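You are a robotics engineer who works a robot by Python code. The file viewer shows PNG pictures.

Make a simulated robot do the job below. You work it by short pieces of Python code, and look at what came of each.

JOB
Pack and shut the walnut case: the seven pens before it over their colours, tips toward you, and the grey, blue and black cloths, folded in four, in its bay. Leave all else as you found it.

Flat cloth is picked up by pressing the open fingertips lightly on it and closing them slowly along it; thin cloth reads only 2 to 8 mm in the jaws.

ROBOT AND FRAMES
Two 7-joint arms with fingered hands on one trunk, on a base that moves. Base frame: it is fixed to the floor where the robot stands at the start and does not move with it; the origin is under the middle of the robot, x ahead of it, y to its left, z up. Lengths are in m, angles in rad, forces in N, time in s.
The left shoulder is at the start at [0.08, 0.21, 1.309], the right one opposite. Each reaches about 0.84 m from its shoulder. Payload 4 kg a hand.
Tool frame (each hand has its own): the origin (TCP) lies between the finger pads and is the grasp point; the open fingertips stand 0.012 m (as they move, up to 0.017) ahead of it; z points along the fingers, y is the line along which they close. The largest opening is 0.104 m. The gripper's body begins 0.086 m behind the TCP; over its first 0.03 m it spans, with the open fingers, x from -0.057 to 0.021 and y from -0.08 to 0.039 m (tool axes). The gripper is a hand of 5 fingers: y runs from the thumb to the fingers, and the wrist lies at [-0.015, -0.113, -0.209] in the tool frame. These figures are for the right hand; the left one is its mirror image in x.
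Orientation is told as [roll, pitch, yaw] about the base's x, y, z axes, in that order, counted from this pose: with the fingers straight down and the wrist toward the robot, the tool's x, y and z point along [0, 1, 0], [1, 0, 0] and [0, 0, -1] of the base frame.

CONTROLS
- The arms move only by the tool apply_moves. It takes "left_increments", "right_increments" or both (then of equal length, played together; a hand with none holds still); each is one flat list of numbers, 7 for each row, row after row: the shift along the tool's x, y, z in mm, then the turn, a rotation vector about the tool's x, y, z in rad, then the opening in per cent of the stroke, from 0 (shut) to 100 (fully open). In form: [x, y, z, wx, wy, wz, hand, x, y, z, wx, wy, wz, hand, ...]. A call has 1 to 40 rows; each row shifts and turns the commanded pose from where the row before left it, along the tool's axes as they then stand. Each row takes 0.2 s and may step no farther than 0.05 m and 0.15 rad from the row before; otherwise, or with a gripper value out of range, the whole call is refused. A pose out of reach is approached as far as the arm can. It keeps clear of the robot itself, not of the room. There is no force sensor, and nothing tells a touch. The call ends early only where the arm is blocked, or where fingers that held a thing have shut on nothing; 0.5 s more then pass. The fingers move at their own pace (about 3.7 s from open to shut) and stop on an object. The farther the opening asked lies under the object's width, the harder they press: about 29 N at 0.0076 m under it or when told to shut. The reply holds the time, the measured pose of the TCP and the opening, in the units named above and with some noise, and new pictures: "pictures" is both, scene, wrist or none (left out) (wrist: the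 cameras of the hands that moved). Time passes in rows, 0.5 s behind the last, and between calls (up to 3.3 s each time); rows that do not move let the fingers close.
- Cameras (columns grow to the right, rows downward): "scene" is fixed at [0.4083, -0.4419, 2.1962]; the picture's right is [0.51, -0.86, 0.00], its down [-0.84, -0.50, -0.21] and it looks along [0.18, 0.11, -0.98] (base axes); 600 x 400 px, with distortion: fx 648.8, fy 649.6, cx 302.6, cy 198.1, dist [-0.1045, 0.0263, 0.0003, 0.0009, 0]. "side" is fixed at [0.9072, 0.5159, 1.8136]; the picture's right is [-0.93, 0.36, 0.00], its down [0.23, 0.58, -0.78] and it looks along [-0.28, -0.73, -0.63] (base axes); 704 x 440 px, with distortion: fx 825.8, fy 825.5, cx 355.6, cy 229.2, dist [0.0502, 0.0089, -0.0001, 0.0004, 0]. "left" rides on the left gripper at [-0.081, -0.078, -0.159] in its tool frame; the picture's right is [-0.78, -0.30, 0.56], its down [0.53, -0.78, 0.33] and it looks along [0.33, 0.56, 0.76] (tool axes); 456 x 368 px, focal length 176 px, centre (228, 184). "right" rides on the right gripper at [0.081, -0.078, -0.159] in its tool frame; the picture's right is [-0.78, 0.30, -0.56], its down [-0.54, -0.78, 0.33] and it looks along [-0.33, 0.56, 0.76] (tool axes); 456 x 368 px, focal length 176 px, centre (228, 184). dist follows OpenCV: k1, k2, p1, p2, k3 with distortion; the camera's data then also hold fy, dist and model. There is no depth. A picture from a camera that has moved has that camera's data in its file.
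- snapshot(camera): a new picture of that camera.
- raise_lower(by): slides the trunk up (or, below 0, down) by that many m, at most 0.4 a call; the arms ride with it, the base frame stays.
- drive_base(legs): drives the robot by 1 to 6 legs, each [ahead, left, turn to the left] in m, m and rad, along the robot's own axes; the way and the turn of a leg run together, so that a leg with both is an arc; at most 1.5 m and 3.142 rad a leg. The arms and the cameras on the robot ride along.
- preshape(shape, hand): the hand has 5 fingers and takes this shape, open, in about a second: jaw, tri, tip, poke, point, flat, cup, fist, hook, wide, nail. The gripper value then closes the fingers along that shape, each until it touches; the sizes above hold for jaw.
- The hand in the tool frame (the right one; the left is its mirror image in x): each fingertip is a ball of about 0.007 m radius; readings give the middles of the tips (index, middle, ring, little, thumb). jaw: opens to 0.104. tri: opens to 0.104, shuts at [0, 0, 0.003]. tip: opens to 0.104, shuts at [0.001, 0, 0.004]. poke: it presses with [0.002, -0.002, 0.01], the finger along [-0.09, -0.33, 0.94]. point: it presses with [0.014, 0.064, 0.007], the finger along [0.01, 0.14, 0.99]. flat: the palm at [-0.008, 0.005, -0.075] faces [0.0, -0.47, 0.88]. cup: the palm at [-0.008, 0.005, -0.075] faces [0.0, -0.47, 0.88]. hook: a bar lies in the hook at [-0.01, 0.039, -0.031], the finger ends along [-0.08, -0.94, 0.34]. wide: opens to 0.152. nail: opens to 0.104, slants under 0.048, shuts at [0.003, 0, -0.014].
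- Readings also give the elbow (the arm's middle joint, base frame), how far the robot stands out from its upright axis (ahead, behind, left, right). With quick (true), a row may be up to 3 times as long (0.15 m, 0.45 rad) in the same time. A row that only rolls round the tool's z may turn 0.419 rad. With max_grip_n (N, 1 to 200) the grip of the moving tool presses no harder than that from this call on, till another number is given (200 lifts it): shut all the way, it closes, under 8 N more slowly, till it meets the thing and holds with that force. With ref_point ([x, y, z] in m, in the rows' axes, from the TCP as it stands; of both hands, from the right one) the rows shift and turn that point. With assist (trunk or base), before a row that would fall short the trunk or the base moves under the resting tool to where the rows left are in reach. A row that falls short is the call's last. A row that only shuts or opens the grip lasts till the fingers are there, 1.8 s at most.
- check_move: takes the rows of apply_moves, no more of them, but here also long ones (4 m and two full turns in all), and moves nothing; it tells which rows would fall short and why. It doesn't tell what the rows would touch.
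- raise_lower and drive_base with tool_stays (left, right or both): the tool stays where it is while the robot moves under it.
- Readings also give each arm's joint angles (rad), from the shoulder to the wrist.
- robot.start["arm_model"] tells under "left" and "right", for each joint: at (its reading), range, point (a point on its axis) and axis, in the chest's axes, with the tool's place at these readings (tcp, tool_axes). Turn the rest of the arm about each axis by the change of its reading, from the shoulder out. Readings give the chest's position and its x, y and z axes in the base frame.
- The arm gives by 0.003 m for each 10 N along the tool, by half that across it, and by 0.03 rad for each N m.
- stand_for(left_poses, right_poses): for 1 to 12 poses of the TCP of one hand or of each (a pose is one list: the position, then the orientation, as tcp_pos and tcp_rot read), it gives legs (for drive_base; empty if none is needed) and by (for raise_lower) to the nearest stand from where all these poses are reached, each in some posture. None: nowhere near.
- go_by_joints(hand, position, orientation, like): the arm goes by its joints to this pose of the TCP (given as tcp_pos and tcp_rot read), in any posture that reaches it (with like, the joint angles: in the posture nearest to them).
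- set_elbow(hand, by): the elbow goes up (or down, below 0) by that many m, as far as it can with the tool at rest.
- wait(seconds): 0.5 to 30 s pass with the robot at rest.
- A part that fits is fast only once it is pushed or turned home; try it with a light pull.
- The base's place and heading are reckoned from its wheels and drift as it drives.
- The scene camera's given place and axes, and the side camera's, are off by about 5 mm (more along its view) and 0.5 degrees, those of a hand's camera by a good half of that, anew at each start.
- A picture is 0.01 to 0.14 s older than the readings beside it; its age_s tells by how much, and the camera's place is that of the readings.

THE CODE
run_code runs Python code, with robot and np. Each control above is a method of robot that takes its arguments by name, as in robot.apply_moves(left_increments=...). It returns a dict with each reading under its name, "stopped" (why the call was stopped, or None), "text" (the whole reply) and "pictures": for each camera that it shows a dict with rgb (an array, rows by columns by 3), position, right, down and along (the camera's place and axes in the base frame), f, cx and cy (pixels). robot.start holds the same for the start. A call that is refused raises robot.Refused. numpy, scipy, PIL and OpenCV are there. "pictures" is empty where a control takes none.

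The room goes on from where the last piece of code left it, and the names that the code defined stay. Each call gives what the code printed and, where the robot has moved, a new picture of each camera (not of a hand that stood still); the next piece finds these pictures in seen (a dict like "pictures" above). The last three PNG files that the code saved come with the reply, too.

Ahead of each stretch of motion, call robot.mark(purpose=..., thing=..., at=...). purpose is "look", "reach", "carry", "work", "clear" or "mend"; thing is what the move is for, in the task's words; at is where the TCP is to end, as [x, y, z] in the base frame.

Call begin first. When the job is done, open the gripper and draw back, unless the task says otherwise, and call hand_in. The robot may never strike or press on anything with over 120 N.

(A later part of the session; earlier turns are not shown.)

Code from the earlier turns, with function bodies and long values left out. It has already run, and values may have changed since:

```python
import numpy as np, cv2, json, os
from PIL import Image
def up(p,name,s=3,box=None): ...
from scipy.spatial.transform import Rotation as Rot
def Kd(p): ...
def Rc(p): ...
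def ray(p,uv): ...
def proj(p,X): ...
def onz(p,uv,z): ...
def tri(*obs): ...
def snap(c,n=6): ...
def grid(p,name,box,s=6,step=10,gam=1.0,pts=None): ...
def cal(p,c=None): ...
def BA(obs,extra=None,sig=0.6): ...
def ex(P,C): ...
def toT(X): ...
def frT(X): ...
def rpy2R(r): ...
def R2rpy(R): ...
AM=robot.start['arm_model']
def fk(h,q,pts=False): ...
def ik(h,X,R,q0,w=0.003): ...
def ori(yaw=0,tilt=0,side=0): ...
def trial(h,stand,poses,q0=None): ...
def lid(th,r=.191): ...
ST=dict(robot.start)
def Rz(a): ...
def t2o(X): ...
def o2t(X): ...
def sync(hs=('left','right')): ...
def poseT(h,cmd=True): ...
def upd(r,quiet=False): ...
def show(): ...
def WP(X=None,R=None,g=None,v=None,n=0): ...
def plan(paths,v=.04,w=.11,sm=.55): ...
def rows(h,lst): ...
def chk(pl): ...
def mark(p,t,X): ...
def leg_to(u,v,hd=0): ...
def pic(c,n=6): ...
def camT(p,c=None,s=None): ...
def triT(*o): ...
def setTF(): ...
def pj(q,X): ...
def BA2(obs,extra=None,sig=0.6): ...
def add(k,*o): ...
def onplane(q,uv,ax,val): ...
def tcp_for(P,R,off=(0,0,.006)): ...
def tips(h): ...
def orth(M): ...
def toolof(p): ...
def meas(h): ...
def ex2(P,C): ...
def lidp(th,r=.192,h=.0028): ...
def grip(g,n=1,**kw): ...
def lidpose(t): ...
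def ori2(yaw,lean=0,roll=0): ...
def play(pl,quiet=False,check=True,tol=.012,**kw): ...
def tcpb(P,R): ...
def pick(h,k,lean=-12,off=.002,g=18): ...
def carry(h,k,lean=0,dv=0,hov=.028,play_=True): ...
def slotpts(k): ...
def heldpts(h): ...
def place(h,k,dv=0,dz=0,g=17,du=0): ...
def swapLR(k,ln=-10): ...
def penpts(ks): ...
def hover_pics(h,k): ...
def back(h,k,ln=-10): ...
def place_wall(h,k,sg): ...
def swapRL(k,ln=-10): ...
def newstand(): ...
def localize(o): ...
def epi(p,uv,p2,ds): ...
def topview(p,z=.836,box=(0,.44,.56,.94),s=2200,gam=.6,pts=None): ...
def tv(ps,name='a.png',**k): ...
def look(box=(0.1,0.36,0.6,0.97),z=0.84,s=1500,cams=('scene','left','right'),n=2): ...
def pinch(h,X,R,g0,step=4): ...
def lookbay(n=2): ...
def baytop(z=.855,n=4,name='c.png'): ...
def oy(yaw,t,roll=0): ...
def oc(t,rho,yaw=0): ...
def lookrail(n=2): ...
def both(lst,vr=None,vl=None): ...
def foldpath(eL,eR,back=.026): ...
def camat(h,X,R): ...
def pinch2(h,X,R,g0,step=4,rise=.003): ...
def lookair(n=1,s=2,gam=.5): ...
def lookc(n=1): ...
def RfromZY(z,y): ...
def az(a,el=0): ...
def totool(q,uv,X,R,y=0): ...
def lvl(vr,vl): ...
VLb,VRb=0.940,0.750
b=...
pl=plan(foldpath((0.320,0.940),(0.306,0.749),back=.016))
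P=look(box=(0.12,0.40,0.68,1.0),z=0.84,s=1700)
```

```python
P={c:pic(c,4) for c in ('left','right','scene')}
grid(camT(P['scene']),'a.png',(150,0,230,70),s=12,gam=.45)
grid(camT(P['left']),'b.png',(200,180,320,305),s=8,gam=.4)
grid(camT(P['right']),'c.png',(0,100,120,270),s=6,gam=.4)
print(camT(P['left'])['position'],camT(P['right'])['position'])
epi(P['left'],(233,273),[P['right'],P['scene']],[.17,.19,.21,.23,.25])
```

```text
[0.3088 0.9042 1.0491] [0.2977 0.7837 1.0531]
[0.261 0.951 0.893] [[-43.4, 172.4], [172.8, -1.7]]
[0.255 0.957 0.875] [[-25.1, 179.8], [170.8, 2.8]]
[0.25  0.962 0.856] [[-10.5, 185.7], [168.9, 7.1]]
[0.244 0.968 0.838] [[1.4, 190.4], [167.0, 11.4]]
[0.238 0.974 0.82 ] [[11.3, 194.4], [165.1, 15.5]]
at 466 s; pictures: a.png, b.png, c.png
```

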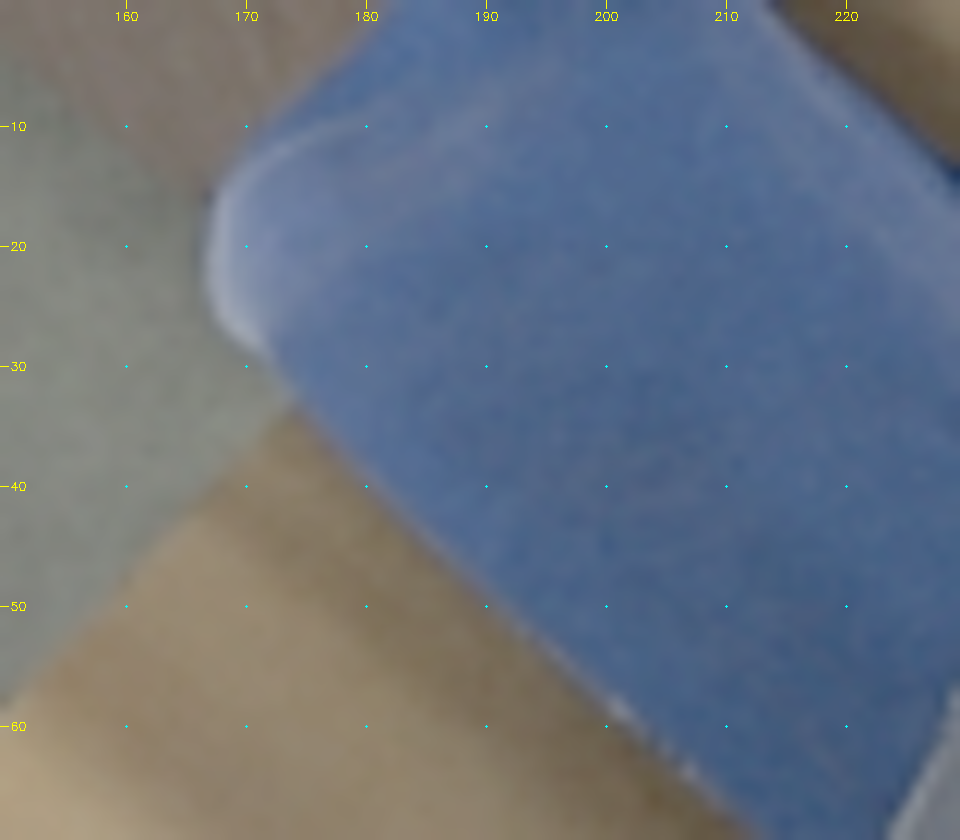

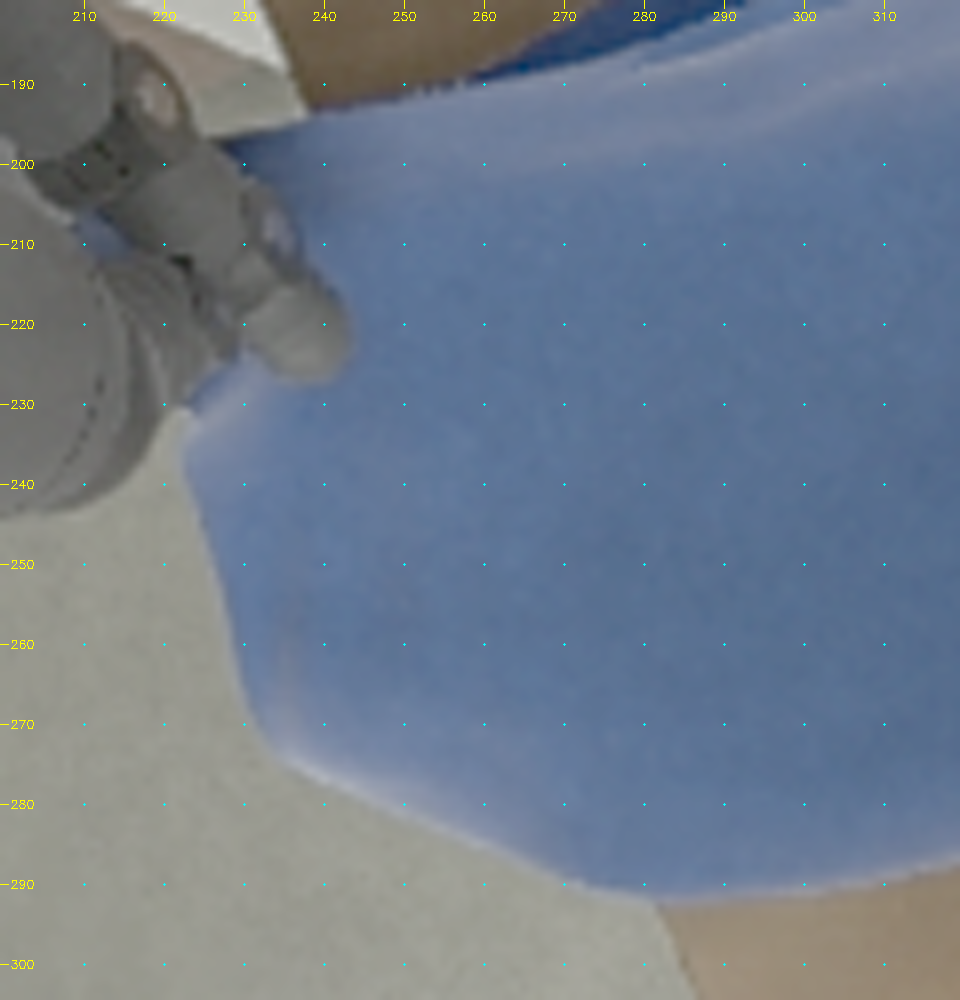

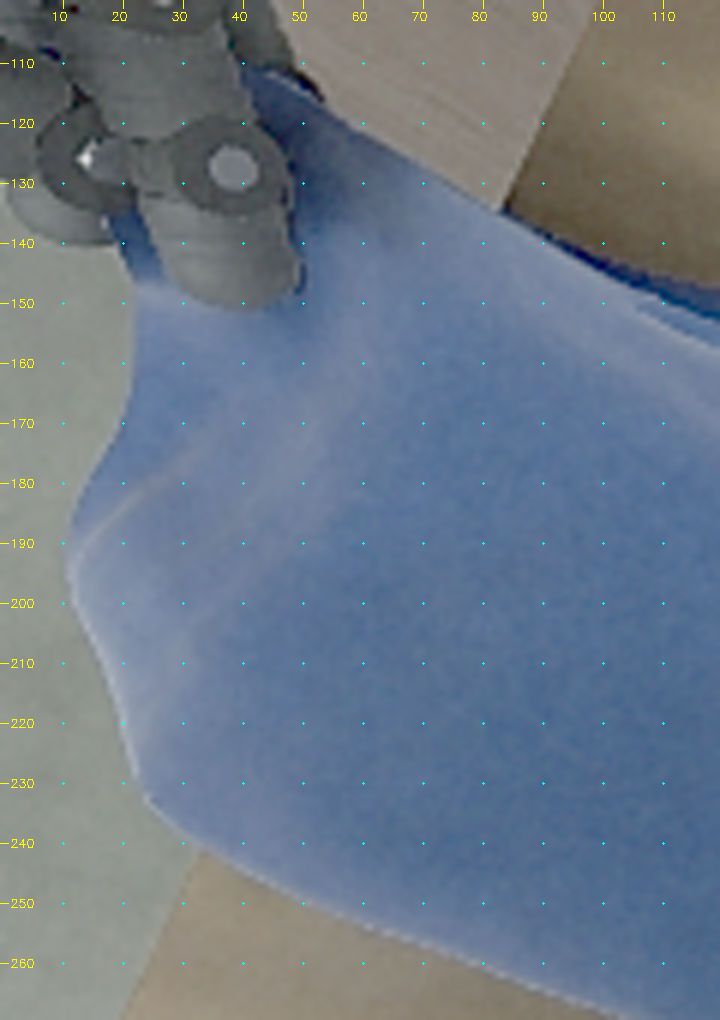

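```python
XL,RL=poseT('left'); XR,RR=poseT('right')
pl=plan({'left':[WP(XL+[.002,0,.001],RL,g=22,n=4),WP(XL+[.024,0,.004],RL,g=22,v=.008),WP(XL+[.026,0,.05],oc(-20,-15,2),g=30,v=.02),WP([0.25,0.955,0.935],oc(10,-3,-20),g=50),WP([0.235,0.995,0.90],oc(35,10,-52),g=50)],
         'right':[WP(XR+[.002,0,.001],RR,g=22),WP(XR+[.026,0,.004],RR,g=22),WP(XR+[.028,0,.05],oc(-20,15,-6),g=30),WP([0.29,0.73,0.97],oc(-8,15,5),g=40),WP([0.27,0.72,1.01],oc(0,15,15),g=40)]})
chk(pl)
mark('clear','blue cloth',[0.235,0.995,0.90])
try: play(pl,True)
except Exception as e: print('EXC',e)
show()
P=look(box=(0.12,0.40,0.68,1.0),z=0.84,s=1700)
```

```text
24 rows: right hand would fall short: row 23 (row 23: joint 5, 7 at its end (1 is at the shoulder); short by 0.006 m and 0.035 rad; another posture of the arm reaches the last pose; with assist the robot looks for a place from which the rows are in reach)
left fingertips at the last pose, as now bent (base frame): [[0.87, 0.209, 0.894], [0.895, 0.204, 0.9], [0.899, 0.223, 0.902], [0.907, 0.235, 0.916], [0.883, 0.206, 0.906]]
right fingertips at the last pose, as now bent (base frame): [[0.873, -0.061, 1.007], [0.873, -0.078, 1.002], [0.87, -0.095, 1.002], [0.873, -0.113, 1.009], [0.864, -0.069, 1.009]]
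EXC not played: right hand would fall short: row 23 (row 23: joint 5, 7 at its end (1 is at the shoulder); short by 0.006 m and 0.035 rad; another posture of the arm reaches the last pose; with assist the robot looks for a place from which the rows are in reach)
left fingertips at the last pose, as now bent (base frame): [[0.87, 0.209, 0.894], [0.895, 0.204, 0.9], [0.899, 0.223, 0.902], [0.907, 0.235, 0.916], [0.883, 0.206, 0.906]]
right fingertips at the last pose, as now bent (base frame): [[0.873, -0.061, 1.007], [0.873, -0.078, 1.002], [0.87, -0.095, 1.002], [0.873, -0.113, 1.009], [0.864, -0.069, 1.009]]
left T [0.304  0.9403 0.8611] dcmd mm [0.  0.3 0.1] rot err 0.006 gap 0.0 q [ 0.47  0.7  -0.29  0.92  0.44 -1.41 -0.12] elb [-0.01  0.93  1.06]
right T [0.2898 0.7499 0.861 ] dcmd mm [-0.2  0.9  0. ] rot err 0.005 gap 0.0013 q [-0.84  0.85  0.77  0.79  2.69  1.2  -2.59] elb [-0.03  0.59  1.1 ]
t 466.3 chest [-0.2375  0.6299  1.3077]
at 466 s; pictures: scene, side, a.png, b.png
```

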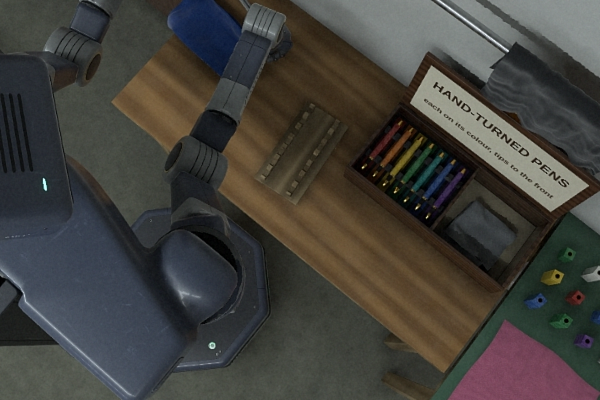

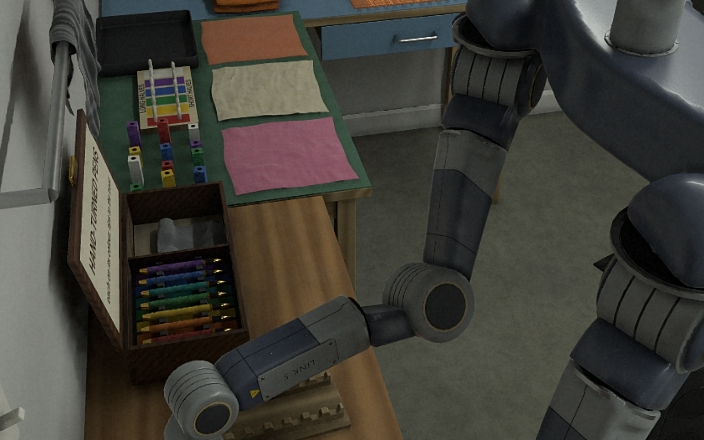

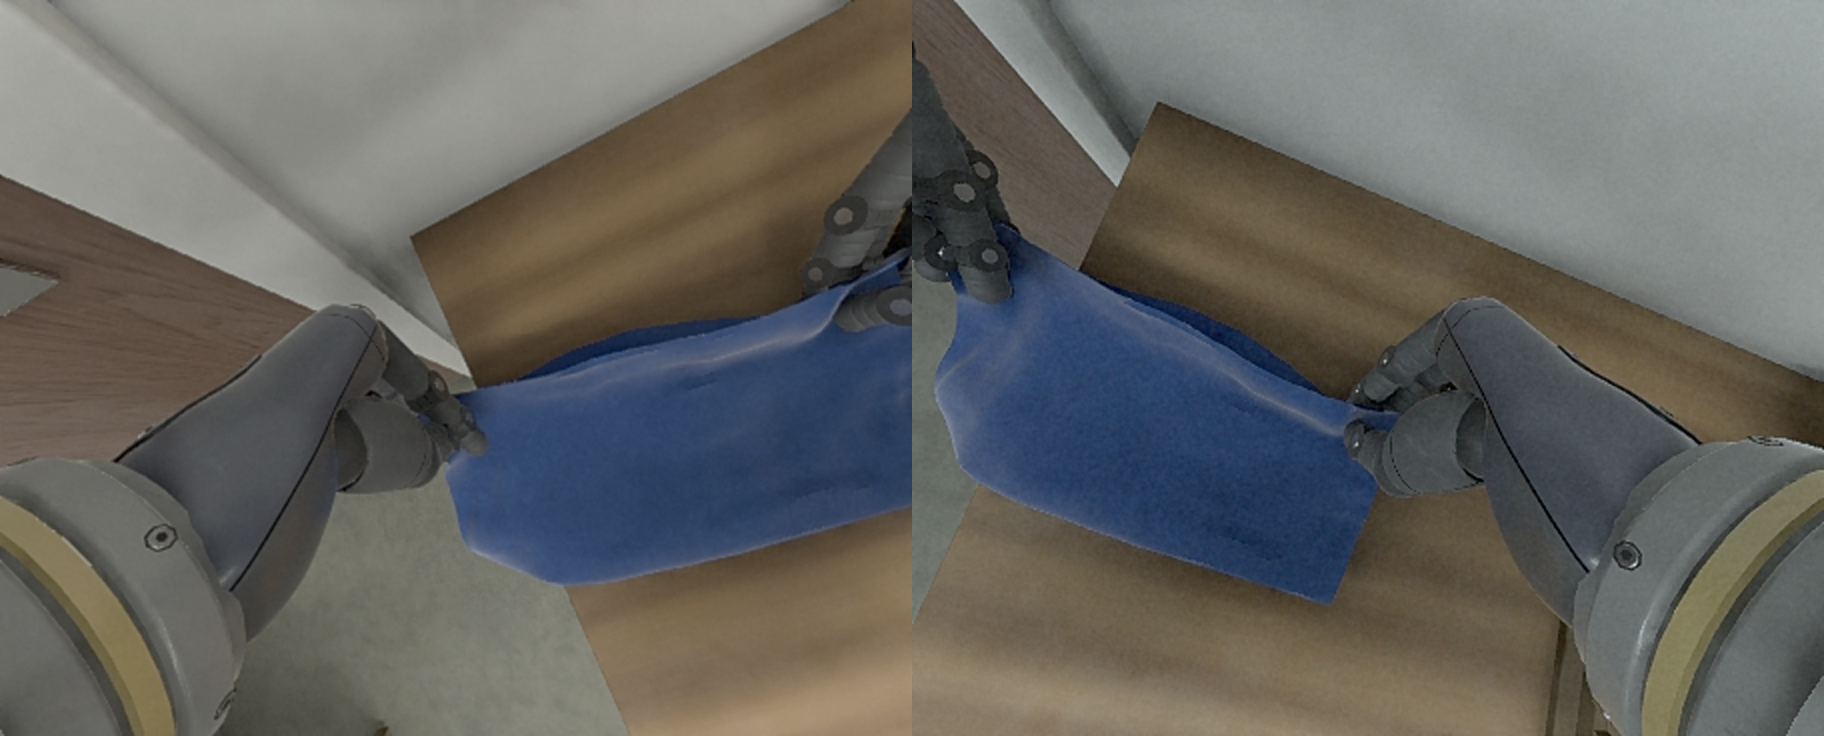

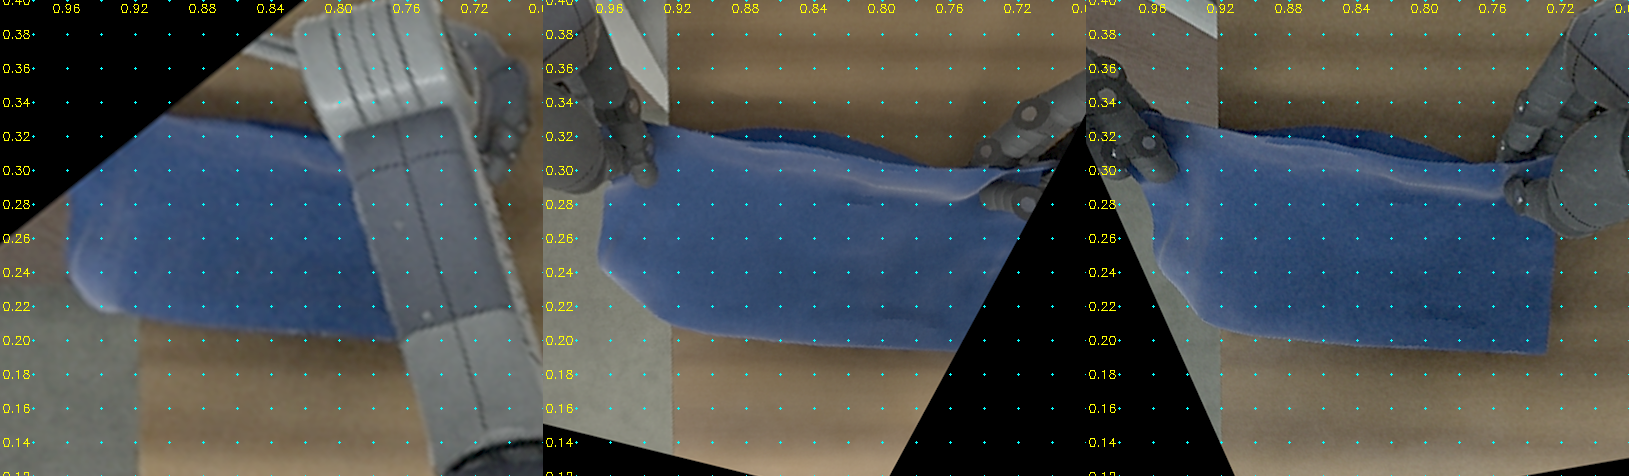

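```python
pl=plan({'left':[WP(XL+[.002,0,.001],RL,g=22,n=4),WP(XL+[.024,0,.004],RL,g=22,v=.008),WP(XL+[.026,0,.05],oc(-20,-15,2),g=30,v=.02),WP([0.25,0.955,0.935],oc(10,-3,-20),g=50),WP([0.235,0.995,0.90],oc(35,10,-52),g=50)],
         'right':[WP(XR+[.002,0,.001],RR,g=22),WP(XR+[.026,0,.004],RR,g=22),WP(XR+[.028,0,.05],oc(-20,15,-6),g=30),WP([0.28,0.725,0.96],oc(-5,17,-4),g=40),WP([0.24,0.71,0.98],oc(8,20,0),g=40)]})
mark('clear','blue cloth',[0.235,0.995,0.90])
try: play(pl,True)
except Exception as e: print('EXC',e)
show()
P=look(box=(0.12,0.40,0.68,1.0),z=0.84,s=1700)
```

```text
left T [0.235  0.9962 0.8999] dcmd mm [ 0.   1.2 -0.1] rot err 0.002 gap 0.052 q [ 0.92  0.39 -0.08  1.06  1.29 -1.59 -1.86] elb [-0.11  0.92  1.02]
right T [0.2397 0.7101 0.9799] dcmd mm [-0.3  0.1 -0.1] rot err 0.006 gap 0.0411 q [-1.31  0.36  0.81  1.73  2.8   1.12 -2.6 ] elb [-0.15  0.51  1.02]
t 472.3 chest [-0.2387  0.6297  1.3079]
at 472 s; pictures: scene, right, left, side, a.png, b.png
```

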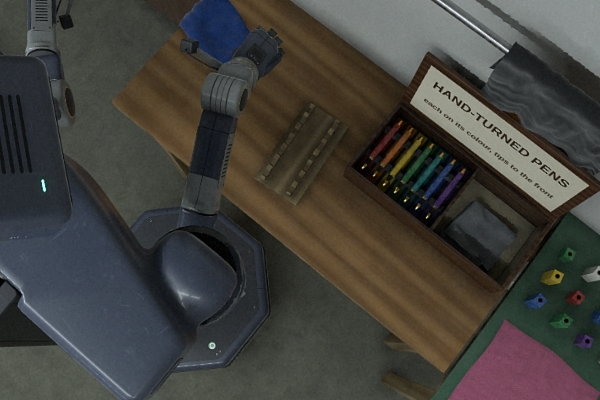

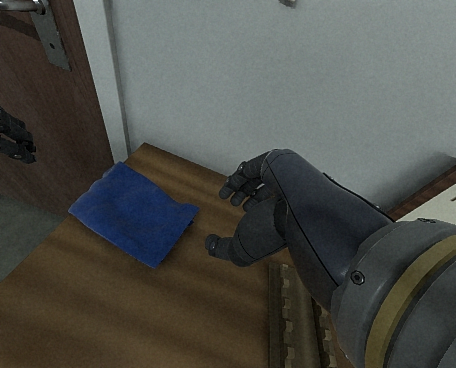

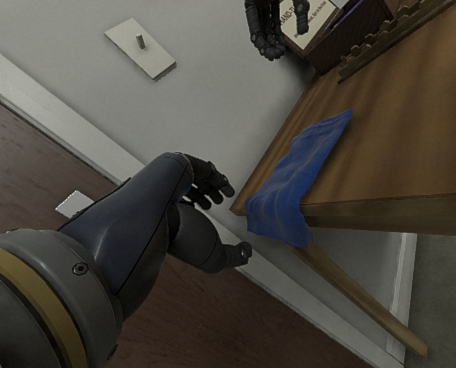

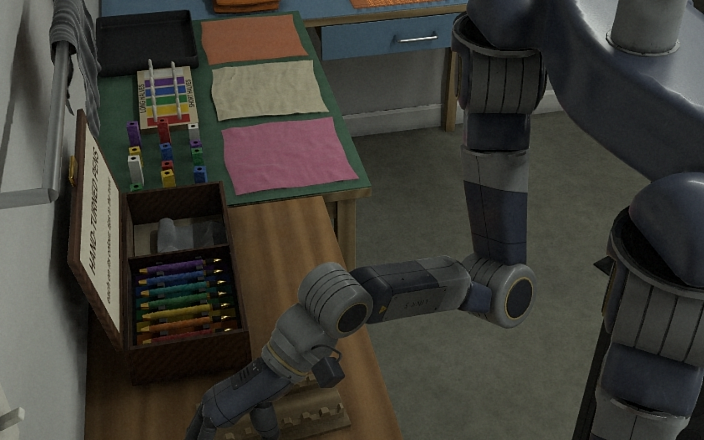

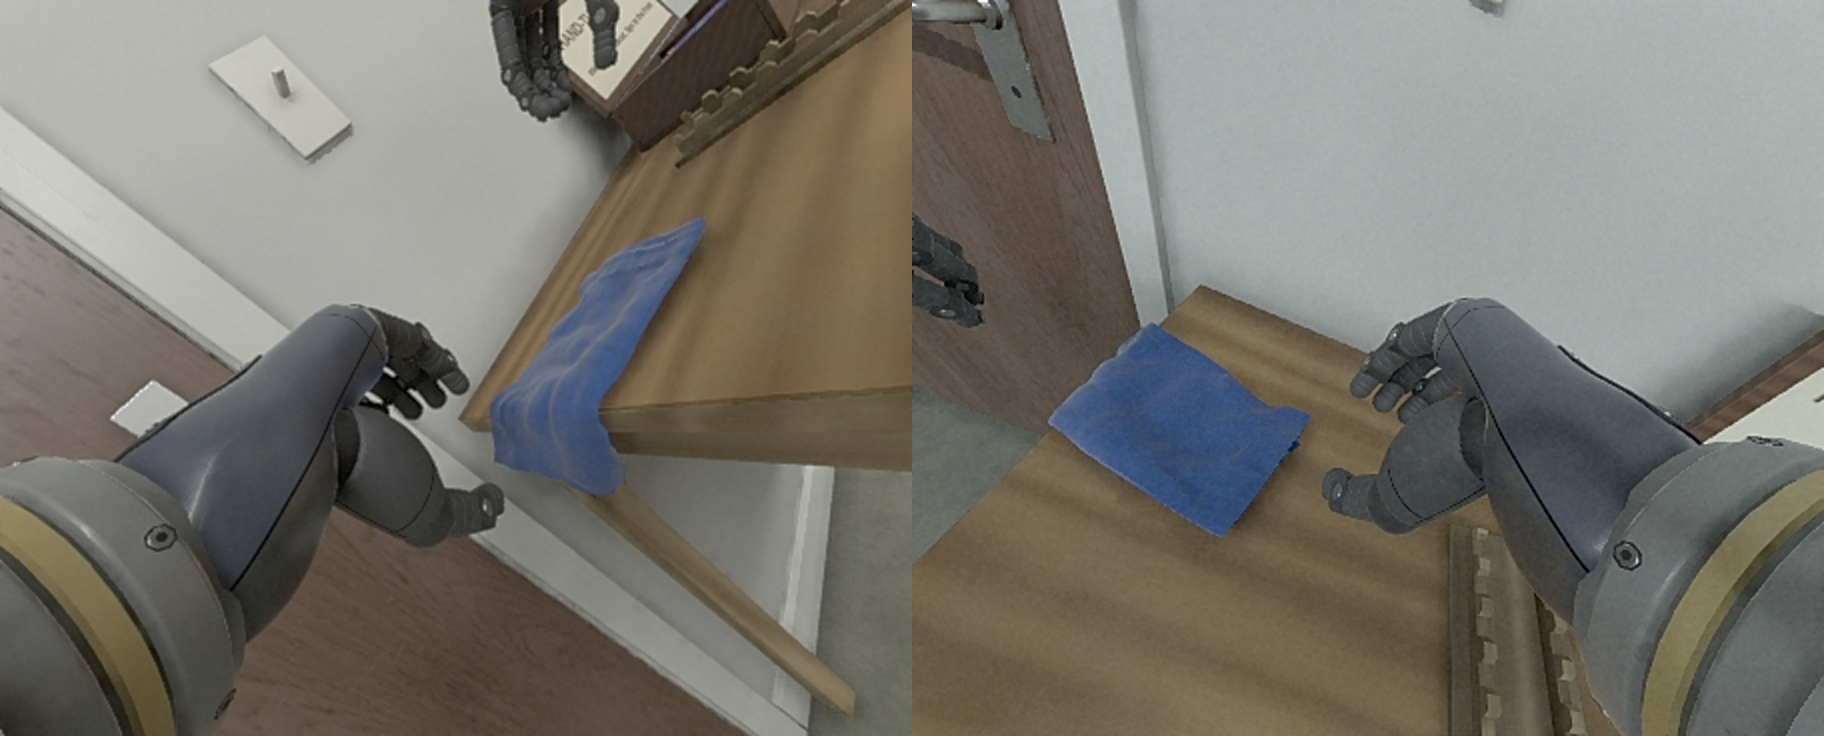

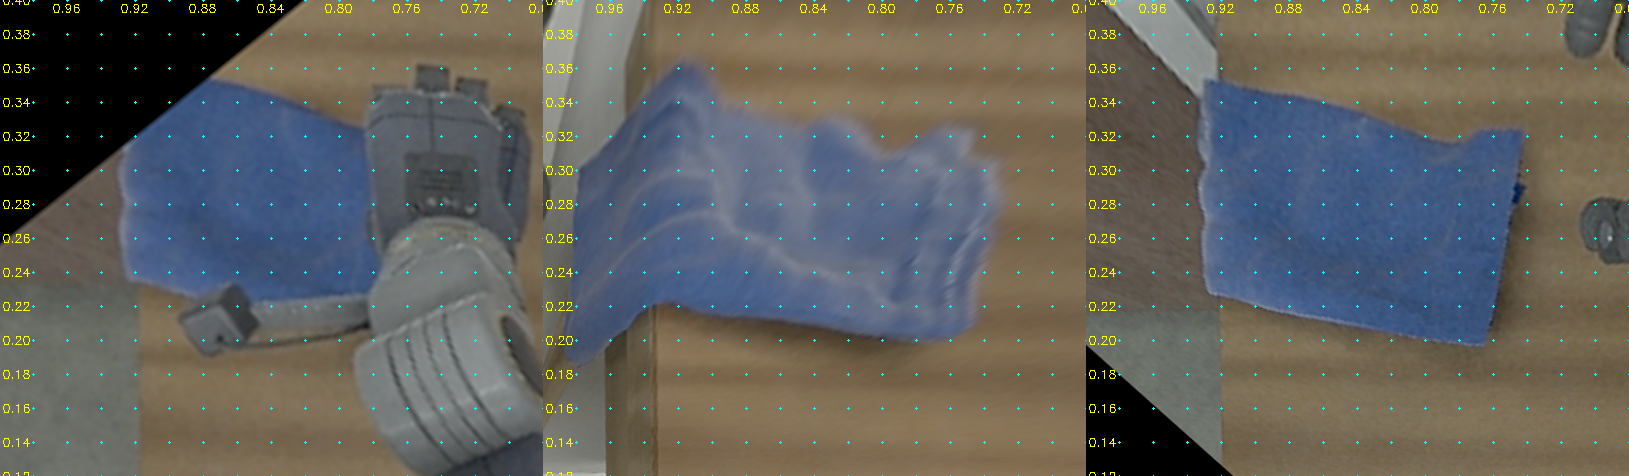

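```python
P0=P
P={c:pic(c,4) for c in ('left','right','scene')}
grid(camT(P['left']),'a.png',(225,150,385,270),s=8,gam=.45)
grid(camT(P['right']),'b.png',(55,145,215,280),s=7,gam=.45)
tv([P0['right'],P['right']],'c.png',box=(0.16,0.38,0.70,0.98),z=0.84,s=2400)
print(camT(P['left'])['position'])
```

```text
[0.0641 1.0436 0.9721]
at 472 s; pictures: a.png, b.png, c.png
```

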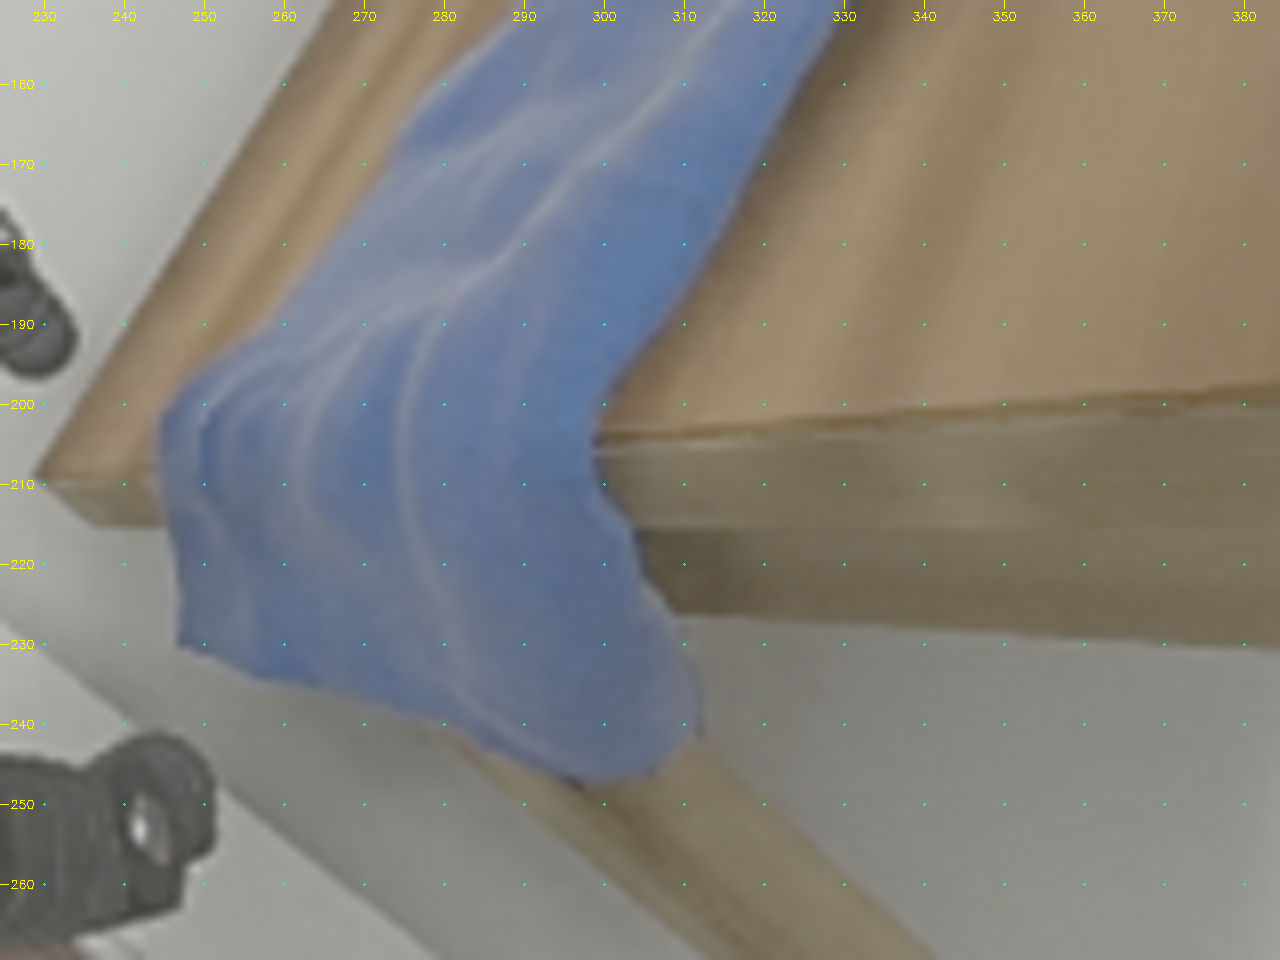

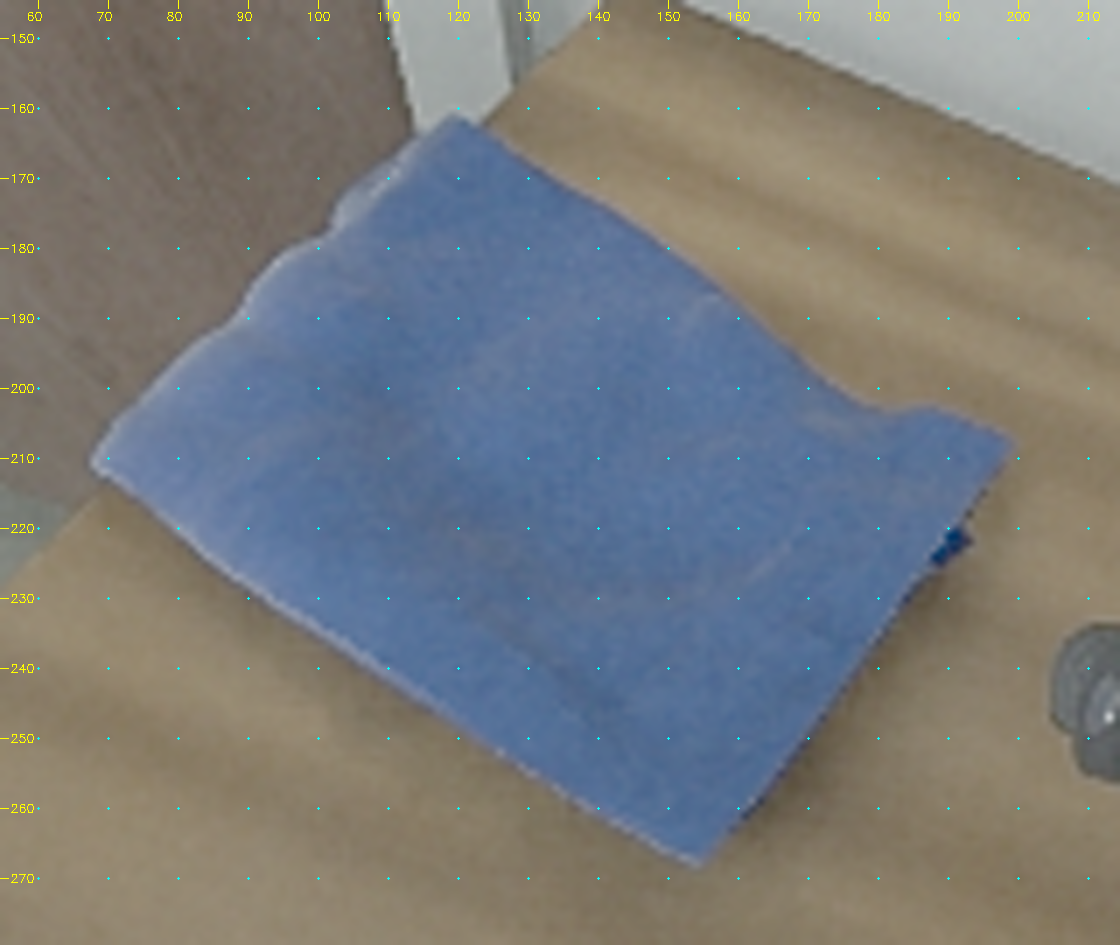

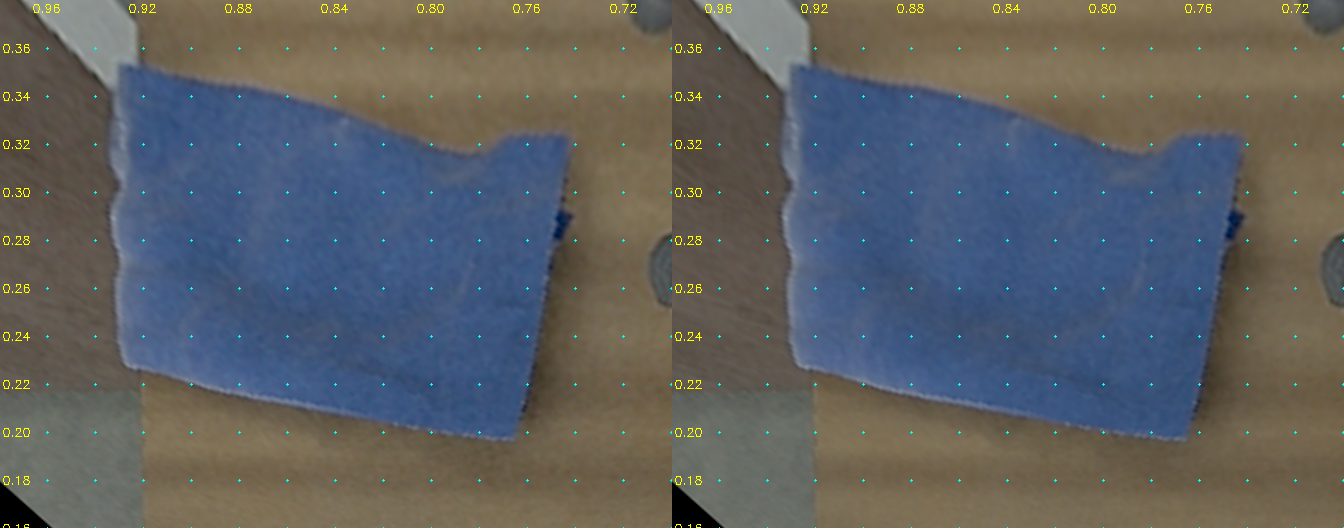

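```python
q=camT(P['left'])
def onv(q,uv,v):
    r=ray(q,uv); o=q['position']; return (o+r*(v-o[1])/r[1]).round(4)
for n,uv in [('top edge',(384,200)),('top edge far',(229.5,209)),('under',(384,215)),('under far',(237,215))]: print(n,onv(q,uv,.92), onz(q,uv,.835).round(4))
for uv in [(310,226),(384,230.5)]: print('apron',[onv(q,uv,v) for v in (.90,.89,.88,.86)])
for uv in [(278,240),(311,243),(313,269),(341,269)]: print('leg',[onv(q,uv,v) for v in (.90,.88,.86)])
for uv in [(247,230),(256,234),(280,240),(298,248),(306,246),(312,240),(309,227),(299,207),(244.5,203)]: print('flap',uv,[onv(q,uv,v) for v in (.925,.932,.94)])
Image.fromarray((255*(P['left']['rgb']/255.)**.45).astype(np.uint8)[150:368,220:456]).resize((1180,1090),Image.BICUBIC).save('a.png')
grid(camT(P['scene']),'b.png',(160,0,260,80),s=10,gam=.45)
```

```text
top edge [0.1456 0.92   0.8214] [0.1383 0.9311 0.835 ]
top edge far [0.4601 0.92   0.8215] [0.4246 0.9311 0.835 ]
under [0.1552 0.92   0.7986] [0.136 0.946 0.835]
under far [0.4591 0.92   0.7962] [0.372  0.9472 0.835 ]
apron [array([0.2944, 0.9   , 0.7357]), array([0.3104, 0.89  , 0.7192]), array([0.3264, 0.88  , 0.7028]), array([0.3585, 0.86  , 0.6699])]
apron [array([0.1837, 0.9   , 0.7375]), array([0.1921, 0.89  , 0.7211]), array([0.2004, 0.88  , 0.7048]), array([0.2171, 0.86  , 0.6721])]
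leg [array([0.4611, 0.9   , 0.6506]), array([0.5164, 0.88  , 0.6058]), array([0.5717, 0.86  , 0.5611])]
leg [array([0.3416, 0.9   , 0.6672]), array([0.3803, 0.88  , 0.6247]), array([0.419 , 0.86  , 0.5822])]
leg [array([0.4585, 0.9   , 0.4953]), array([0.5135, 0.88  , 0.4289]), array([0.5684, 0.86  , 0.3625])]
leg [array([0.3384, 0.9   , 0.5602]), array([0.3766, 0.88  , 0.5028]), array([0.4148, 0.86  , 0.4455])]
flap (247, 230) [array([0.4914, 0.925 , 0.7328]), array([0.4662, 0.932 , 0.747 ]), array([0.4373, 0.94  , 0.7631])]
flap (256, 234) [array([0.4664, 0.925 , 0.7177]), array([0.4426, 0.932 , 0.7327]), array([0.4155, 0.94  , 0.7499])]
flap (280, 240) [array([0.3835, 0.925 , 0.7086]), array([0.3646, 0.932 , 0.7241]), array([0.3431, 0.94  , 0.7419])]
flap (298, 248) [array([0.3502, 0.925 , 0.686 ]), array([0.3333, 0.932 , 0.7029]), array([0.314 , 0.94  , 0.7222])]
flap (306, 246) [array([0.3165, 0.925 , 0.7037]), array([0.3016, 0.932 , 0.7195]), array([0.2846, 0.94  , 0.7376])]
flap (312, 240) [array([0.2826, 0.925 , 0.7324]), array([0.2697, 0.932 , 0.7465]), array([0.2549, 0.94  , 0.7627])]
flap (309, 227) [array([0.2583, 0.925 , 0.7738]), array([0.2468, 0.932 , 0.7855]), array([0.2337, 0.94  , 0.7989])]
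flap (299, 207) [array([0.2381, 0.925 , 0.8232]), array([0.2278, 0.932 , 0.832 ]), array([0.2161, 0.94  , 0.8421])]
flap (244.5, 203) [array([0.3538, 0.925 , 0.8428]), array([0.3367, 0.932 , 0.8505]), array([0.3172, 0.94  , 0.8592])]
at 472 s; pictures: a.png, b.png
```

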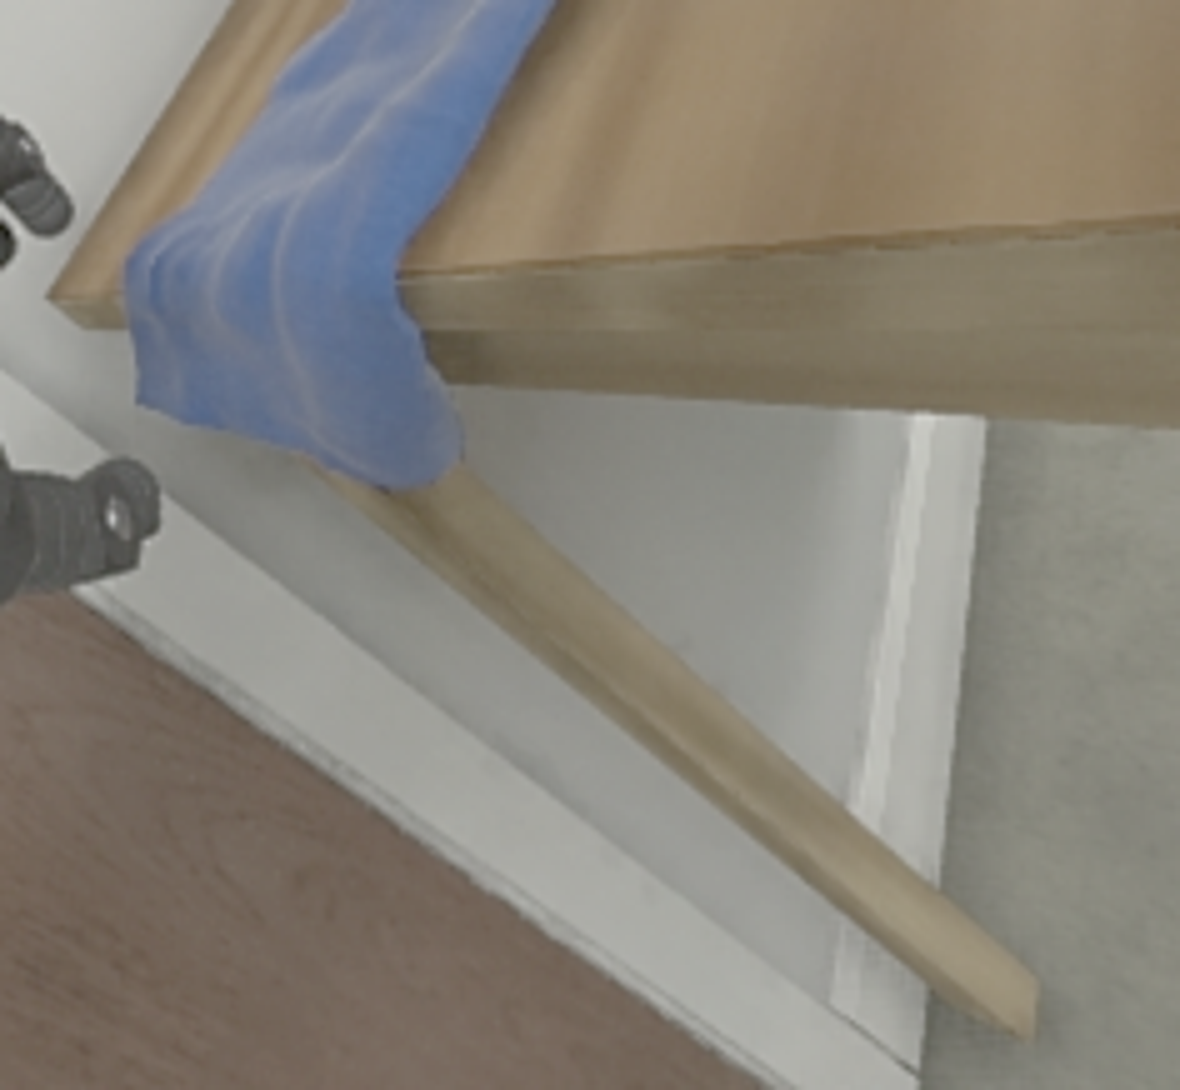

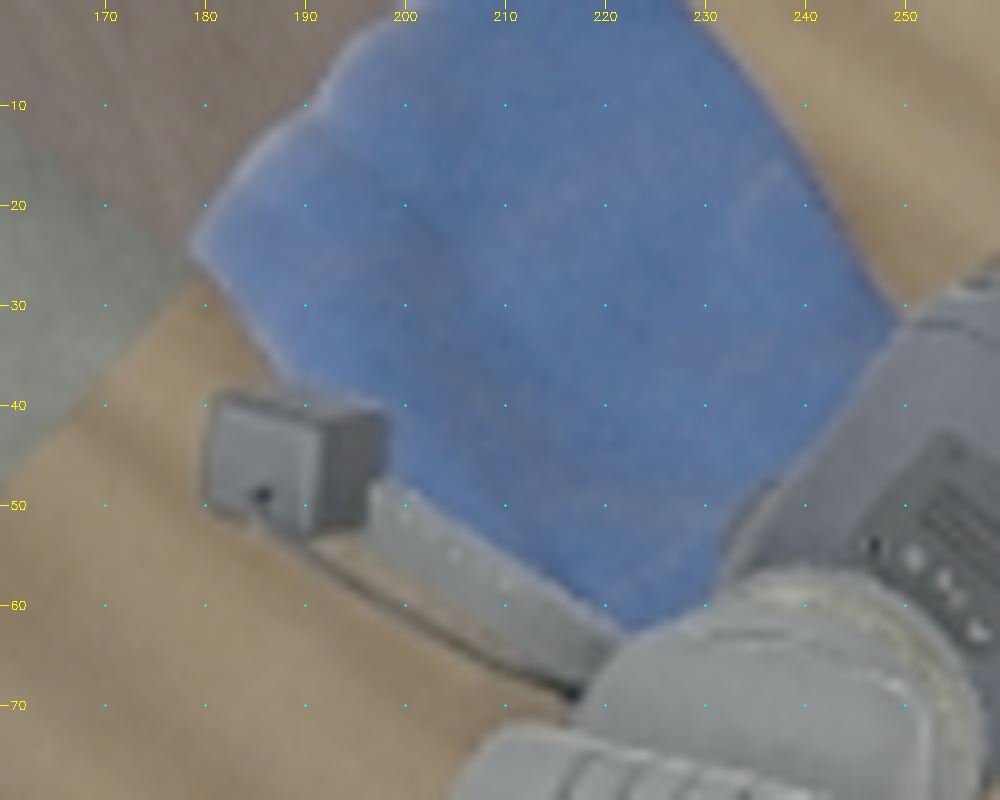

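```python
def rotu(a): return Rot.from_euler('x',a,degrees=True).as_matrix()
def pu(phi,rho=28):
    "palm-up family: phi=0 fingers point to -v, 90 down; rho leans them to +u"
    return rotu(phi)@RfromZY(az(-90+rho,0),[0,0,-1])
print(pu(90,0)[:,2].round(2),pu(90,0)[:,1].round(2))
q0=np.array(ST['left_joint angles']); q1=q0.copy(); q1[6]+=np.pi*.9
for sv,sz in ((0.629,1.309),(0.629,1.2),(0.629,1.14),(0.70,1.2)):
    print('stand',sv,sz)
    trial('left',np.array([-0.2385,sv,sz]),[([0.28,0.99,0.82],pu(-15,32)),([0.29,0.94,0.81],pu(-15,32)),([0.29,0.95,0.84],pu(0,32)),([0.28,0.90,0.92],pu(45,32)),([0.275,0.83,0.92],pu(80,32)),([0.27,0.77,0.87],pu(105,32))],q1)
print([ (j['range']) for j in AM['left']['joints']] if 'joints' in AM['left'] else AM['left'].get('range'))
```

```text
[ 0. -0. -1.] [ 0.  1. -0.]
stand 0.629 1.309
left [0.28 0.99 0.82] err 0.0201 [ 0.83  0.81 -0.17  0.05  1.2  -1.46  0.96] elbow [-0.03  0.99  1.09] wrist [0.14 1.17 0.91]
left [0.29 0.94 0.81] err 0.0115 [ 0.74  0.76 -0.14  0.05  1.23 -1.41  0.95] elbow [-0.02  0.97  1.08] wrist [0.16 1.12 0.89]
left [0.29 0.95 0.84] err 0.0001 [ 0.8   0.57 -0.23  0.63  1.06 -1.42  1.21] elbow [-0.06  0.95  1.05] wrist [0.17 1.12 0.95]
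left [0.28 0.9  0.92] err 0.0001 [ 0.65  0.25 -0.41  1.63  0.25 -1.45  1.74] elbow [-0.12  0.88  1.01] wrist [0.16 0.94 1.12]
left [0.275 0.83  0.92 ] err 0.0001 [ 0.3   0.25 -0.71  1.63 -0.49 -1.58  2.15] elbow [-0.11  0.87  1.01] wrist [0.15 0.75 1.11]
left [0.27 0.77 0.87] err 0.0001 [-0.12  0.41 -0.79  1.12 -0.71 -1.77  2.49] elbow [-0.05  0.84  1.03] wrist [0.15 0.62 1.  ]
stand 0.629 1.2
left [0.28 0.99 0.82] err 0.0001 [ 0.89  0.69 -0.19  0.59  1.2  -1.71  1.32] elbow [-0.05  0.98  0.96] wrist [0.16 1.18 0.89]
left [0.29 0.94 0.81] err 0.0000 [ 0.83  0.57 -0.22  0.74  1.24 -1.63  1.39] elbow [-0.06  0.95  0.94] wrist [0.17 1.13 0.88]
left [0.29 0.95 0.84] err 0.0000 [ 0.89  0.53 -0.31  1.07  1.07 -1.62  1.54] elbow [-0.08  0.95  0.93] wrist [0.17 1.12 0.95]
left [0.28 0.9  0.92] err 0.0001 [ 0.76  0.5  -0.58  1.8   0.4  -1.76  1.93] elbow [-0.08  0.94  0.93] wrist [0.16 0.94 1.12]
left [0.275 0.83  0.92 ] err 0.0001 [ 0.42  0.55 -0.92  1.81 -0.25 -1.96  2.15] elbow [-0.03  0.92  0.94] wrist [0.15 0.75 1.11]
left [0.27 0.77 0.87] err 0.0002 [-0.07  0.48 -0.8   1.43 -0.74 -1.99  2.21] elbow [-0.03  0.85  0.93] wrist [0.15 0.62 1.  ]
stand 0.629 1.14
left [0.28 0.99 0.82] err 0.0000 [ 0.92  0.66 -0.2   0.84  1.24 -1.8   1.53] elbow [-0.06  0.98  0.89] wrist [0.16 1.18 0.89]
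left [0.29 0.94 0.81] err 0.0000 [ 0.87  0.55 -0.25  0.97  1.27 -1.71  1.59] elbow [-0.07  0.95  0.87] wrist [0.17 1.13 0.88]
left [0.29 0.95 0.84] err 0.0000 [ 0.92  0.57 -0.35  1.22  1.12 -1.71  1.71] elbow [-0.08  0.96  0.88] wrist [0.17 1.12 0.95]
left [0.28 0.9  0.92] err 0.0001 [ 0.82  0.7  -0.67  1.84  0.58 -1.89  2.09] elbow [-0.05  0.98  0.9 ] wrist [0.16 0.94 1.12]
left [0.275 0.83  0.92 ] err 0.0005 [-0.21  0.54 -0.1   1.86 -0.63 -1.99  1.72] elbow [-0.03  0.81  0.87] wrist [0.15 0.75 1.11]
left [0.27 0.77 0.87] err 0.0001 [-0.45  0.47 -0.25  1.54 -1.03 -1.95  1.92] elbow [-0.05  0.79  0.86] wrist [0.15 0.62 1.  ]
stand 0.7 1.2
left [0.28 0.99 0.82] err 0.0000 [ 0.82  0.48 -0.2   0.9   1.21 -1.65  1.47] elbow [-0.08  1.    0.92] wrist [0.16 1.18 0.89]
left [0.29 0.94 0.81] err 0.0000 [ 0.74  0.4  -0.24  0.98  1.24 -1.54  1.51] elbow [-0.09  0.98  0.92] wrist [0.17 1.13 0.88]
left [0.29 0.95 0.84] err 0.0000 [ 0.78  0.38 -0.3   1.27  1.03 -1.56  1.66] elbow [-0.1   0.98  0.91] wrist [0.17 1.12 0.95]
left [0.28 0.9  0.92] err 0.0001 [ 0.57  0.46 -0.59  1.85  0.3  -1.78  2.1 ] elbow [-0.07  0.98  0.92] wrist [0.16 0.94 1.12]
left [0.275 0.83  0.92 ] err 0.0003 [-0.07  0.51 -0.53  1.71 -0.47 -1.99  2.14] elbow [-0.03  0.91  0.93] wrist [0.15 0.75 1.11]
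left [0.27 0.77 0.87] err 0.0001 [-0.52  0.55 -0.4   1.22 -0.86 -1.99  2.25] elbow [-0.03  0.85  0.94] wrist [0.15 0.62 1.  ]
[[-1.8675, 1.8675], [-1.15192, 2.16421], [-2.56563, 2.56563], [0.03491, 2.56563], [-2.86234, 2.86234], [-2.00713, 2.00713], [-3.00197, 3.00197]]
at 472 s; pictures: none, as the robot has not moved
```

```python
Xl,Rl=poseT('left')
Rs=pu(-15,27)
wr=np.array([.015,-.113,-.209])
print('wrist now',Xl+Rl@wr)
Rm1=RfromZY(az(-25,-40),az(40,15)); Rm2=RfromZY(az(-45,-15),az(50,-45))
for R in (Rl,Rm1,Rm2,Rs): print(R[:,1].round(2),R[:,2].round(2),(R@wr).round(3))
pl=plan({'left':[WP([0.23,1.0,0.90],Rm1,g=80),WP([0.235,1.005,0.89],Rm2,g=100),WP([0.25,1.0,0.875],Rs,g=100)]},w=.135)
chk(pl)
for X,R,g in pl['left'][::3]:
    pts=X+np.array([[0,.066,0],[.05,.066,-.02],[0,-.066,0],[-.081,-.078,-.159],wr])@R.T; print(pts.round(2).tolist())
```

```text
wrist now [0.0875 1.1489 1.0059]
[ 0.5  -0.65  0.57] [ 0.48 -0.34 -0.81] [-0.148  0.154  0.106]
[0.65 0.68 0.36] [ 0.69 -0.32 -0.64] [-0.223  0.001  0.084]
[ 0.37  0.63 -0.68] [ 0.68 -0.68 -0.26] [-0.194  0.066  0.121]
[ 0.   -0.26 -0.97] [ 0.45 -0.86  0.23] [-0.108  0.203  0.063]
30 rows: every row is in reach
left fingertips at the last pose, as now bent (base frame): [[0.898, 0.2, 0.843], [0.881, 0.195, 0.845], [0.865, 0.194, 0.845], [0.847, 0.2, 0.842], [0.894, 0.216, 0.908]]
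[[0.27, 0.95, 0.94], [0.29, 1.0, 0.96], [0.2, 1.04, 0.86], [0.06, 1.04, 0.97], [0.08, 1.15, 1.0]]
[[0.28, 0.98, 0.94], [0.29, 1.03, 0.95], [0.19, 1.02, 0.86], [0.06, 1.01, 0.98], [0.05, 1.12, 0.98]]
[[0.28, 1.0, 0.94], [0.28, 1.06, 0.94], [0.18, 0.99, 0.86], [0.06, 0.98, 0.99], [0.02, 1.08, 0.97]]
[[0.28, 1.03, 0.93], [0.26, 1.08, 0.92], [0.18, 0.97, 0.87], [0.08, 0.95, 1.01], [0.01, 1.03, 0.98]]
[[0.27, 1.05, 0.92], [0.24, 1.08, 0.89], [0.19, 0.95, 0.88], [0.1, 0.96, 1.04], [0.01, 1.01, 0.99]]
[[0.27, 1.06, 0.89], [0.23, 1.08, 0.86], [0.19, 0.95, 0.9], [0.12, 1.01, 1.06], [0.02, 1.03, 1.01]]
[[0.26, 1.05, 0.86], [0.22, 1.06, 0.83], [0.2, 0.95, 0.92], [0.14, 1.06, 1.05], [0.03, 1.05, 1.01]]
[[0.26, 1.04, 0.84], [0.21, 1.03, 0.81], [0.21, 0.97, 0.94], [0.16, 1.11, 1.03], [0.05, 1.09, 1.01]]
[[0.26, 1.02, 0.82], [0.21, 1.01, 0.81], [0.23, 0.99, 0.95], [0.2, 1.16, 0.99], [0.09, 1.14, 1.0]]
[[0.25, 0.99, 0.81], [0.2, 0.99, 0.81], [0.24, 1.01, 0.94], [0.24, 1.19, 0.93], [0.13, 1.19, 0.96]]
at 472 s; pictures: scene, side
```

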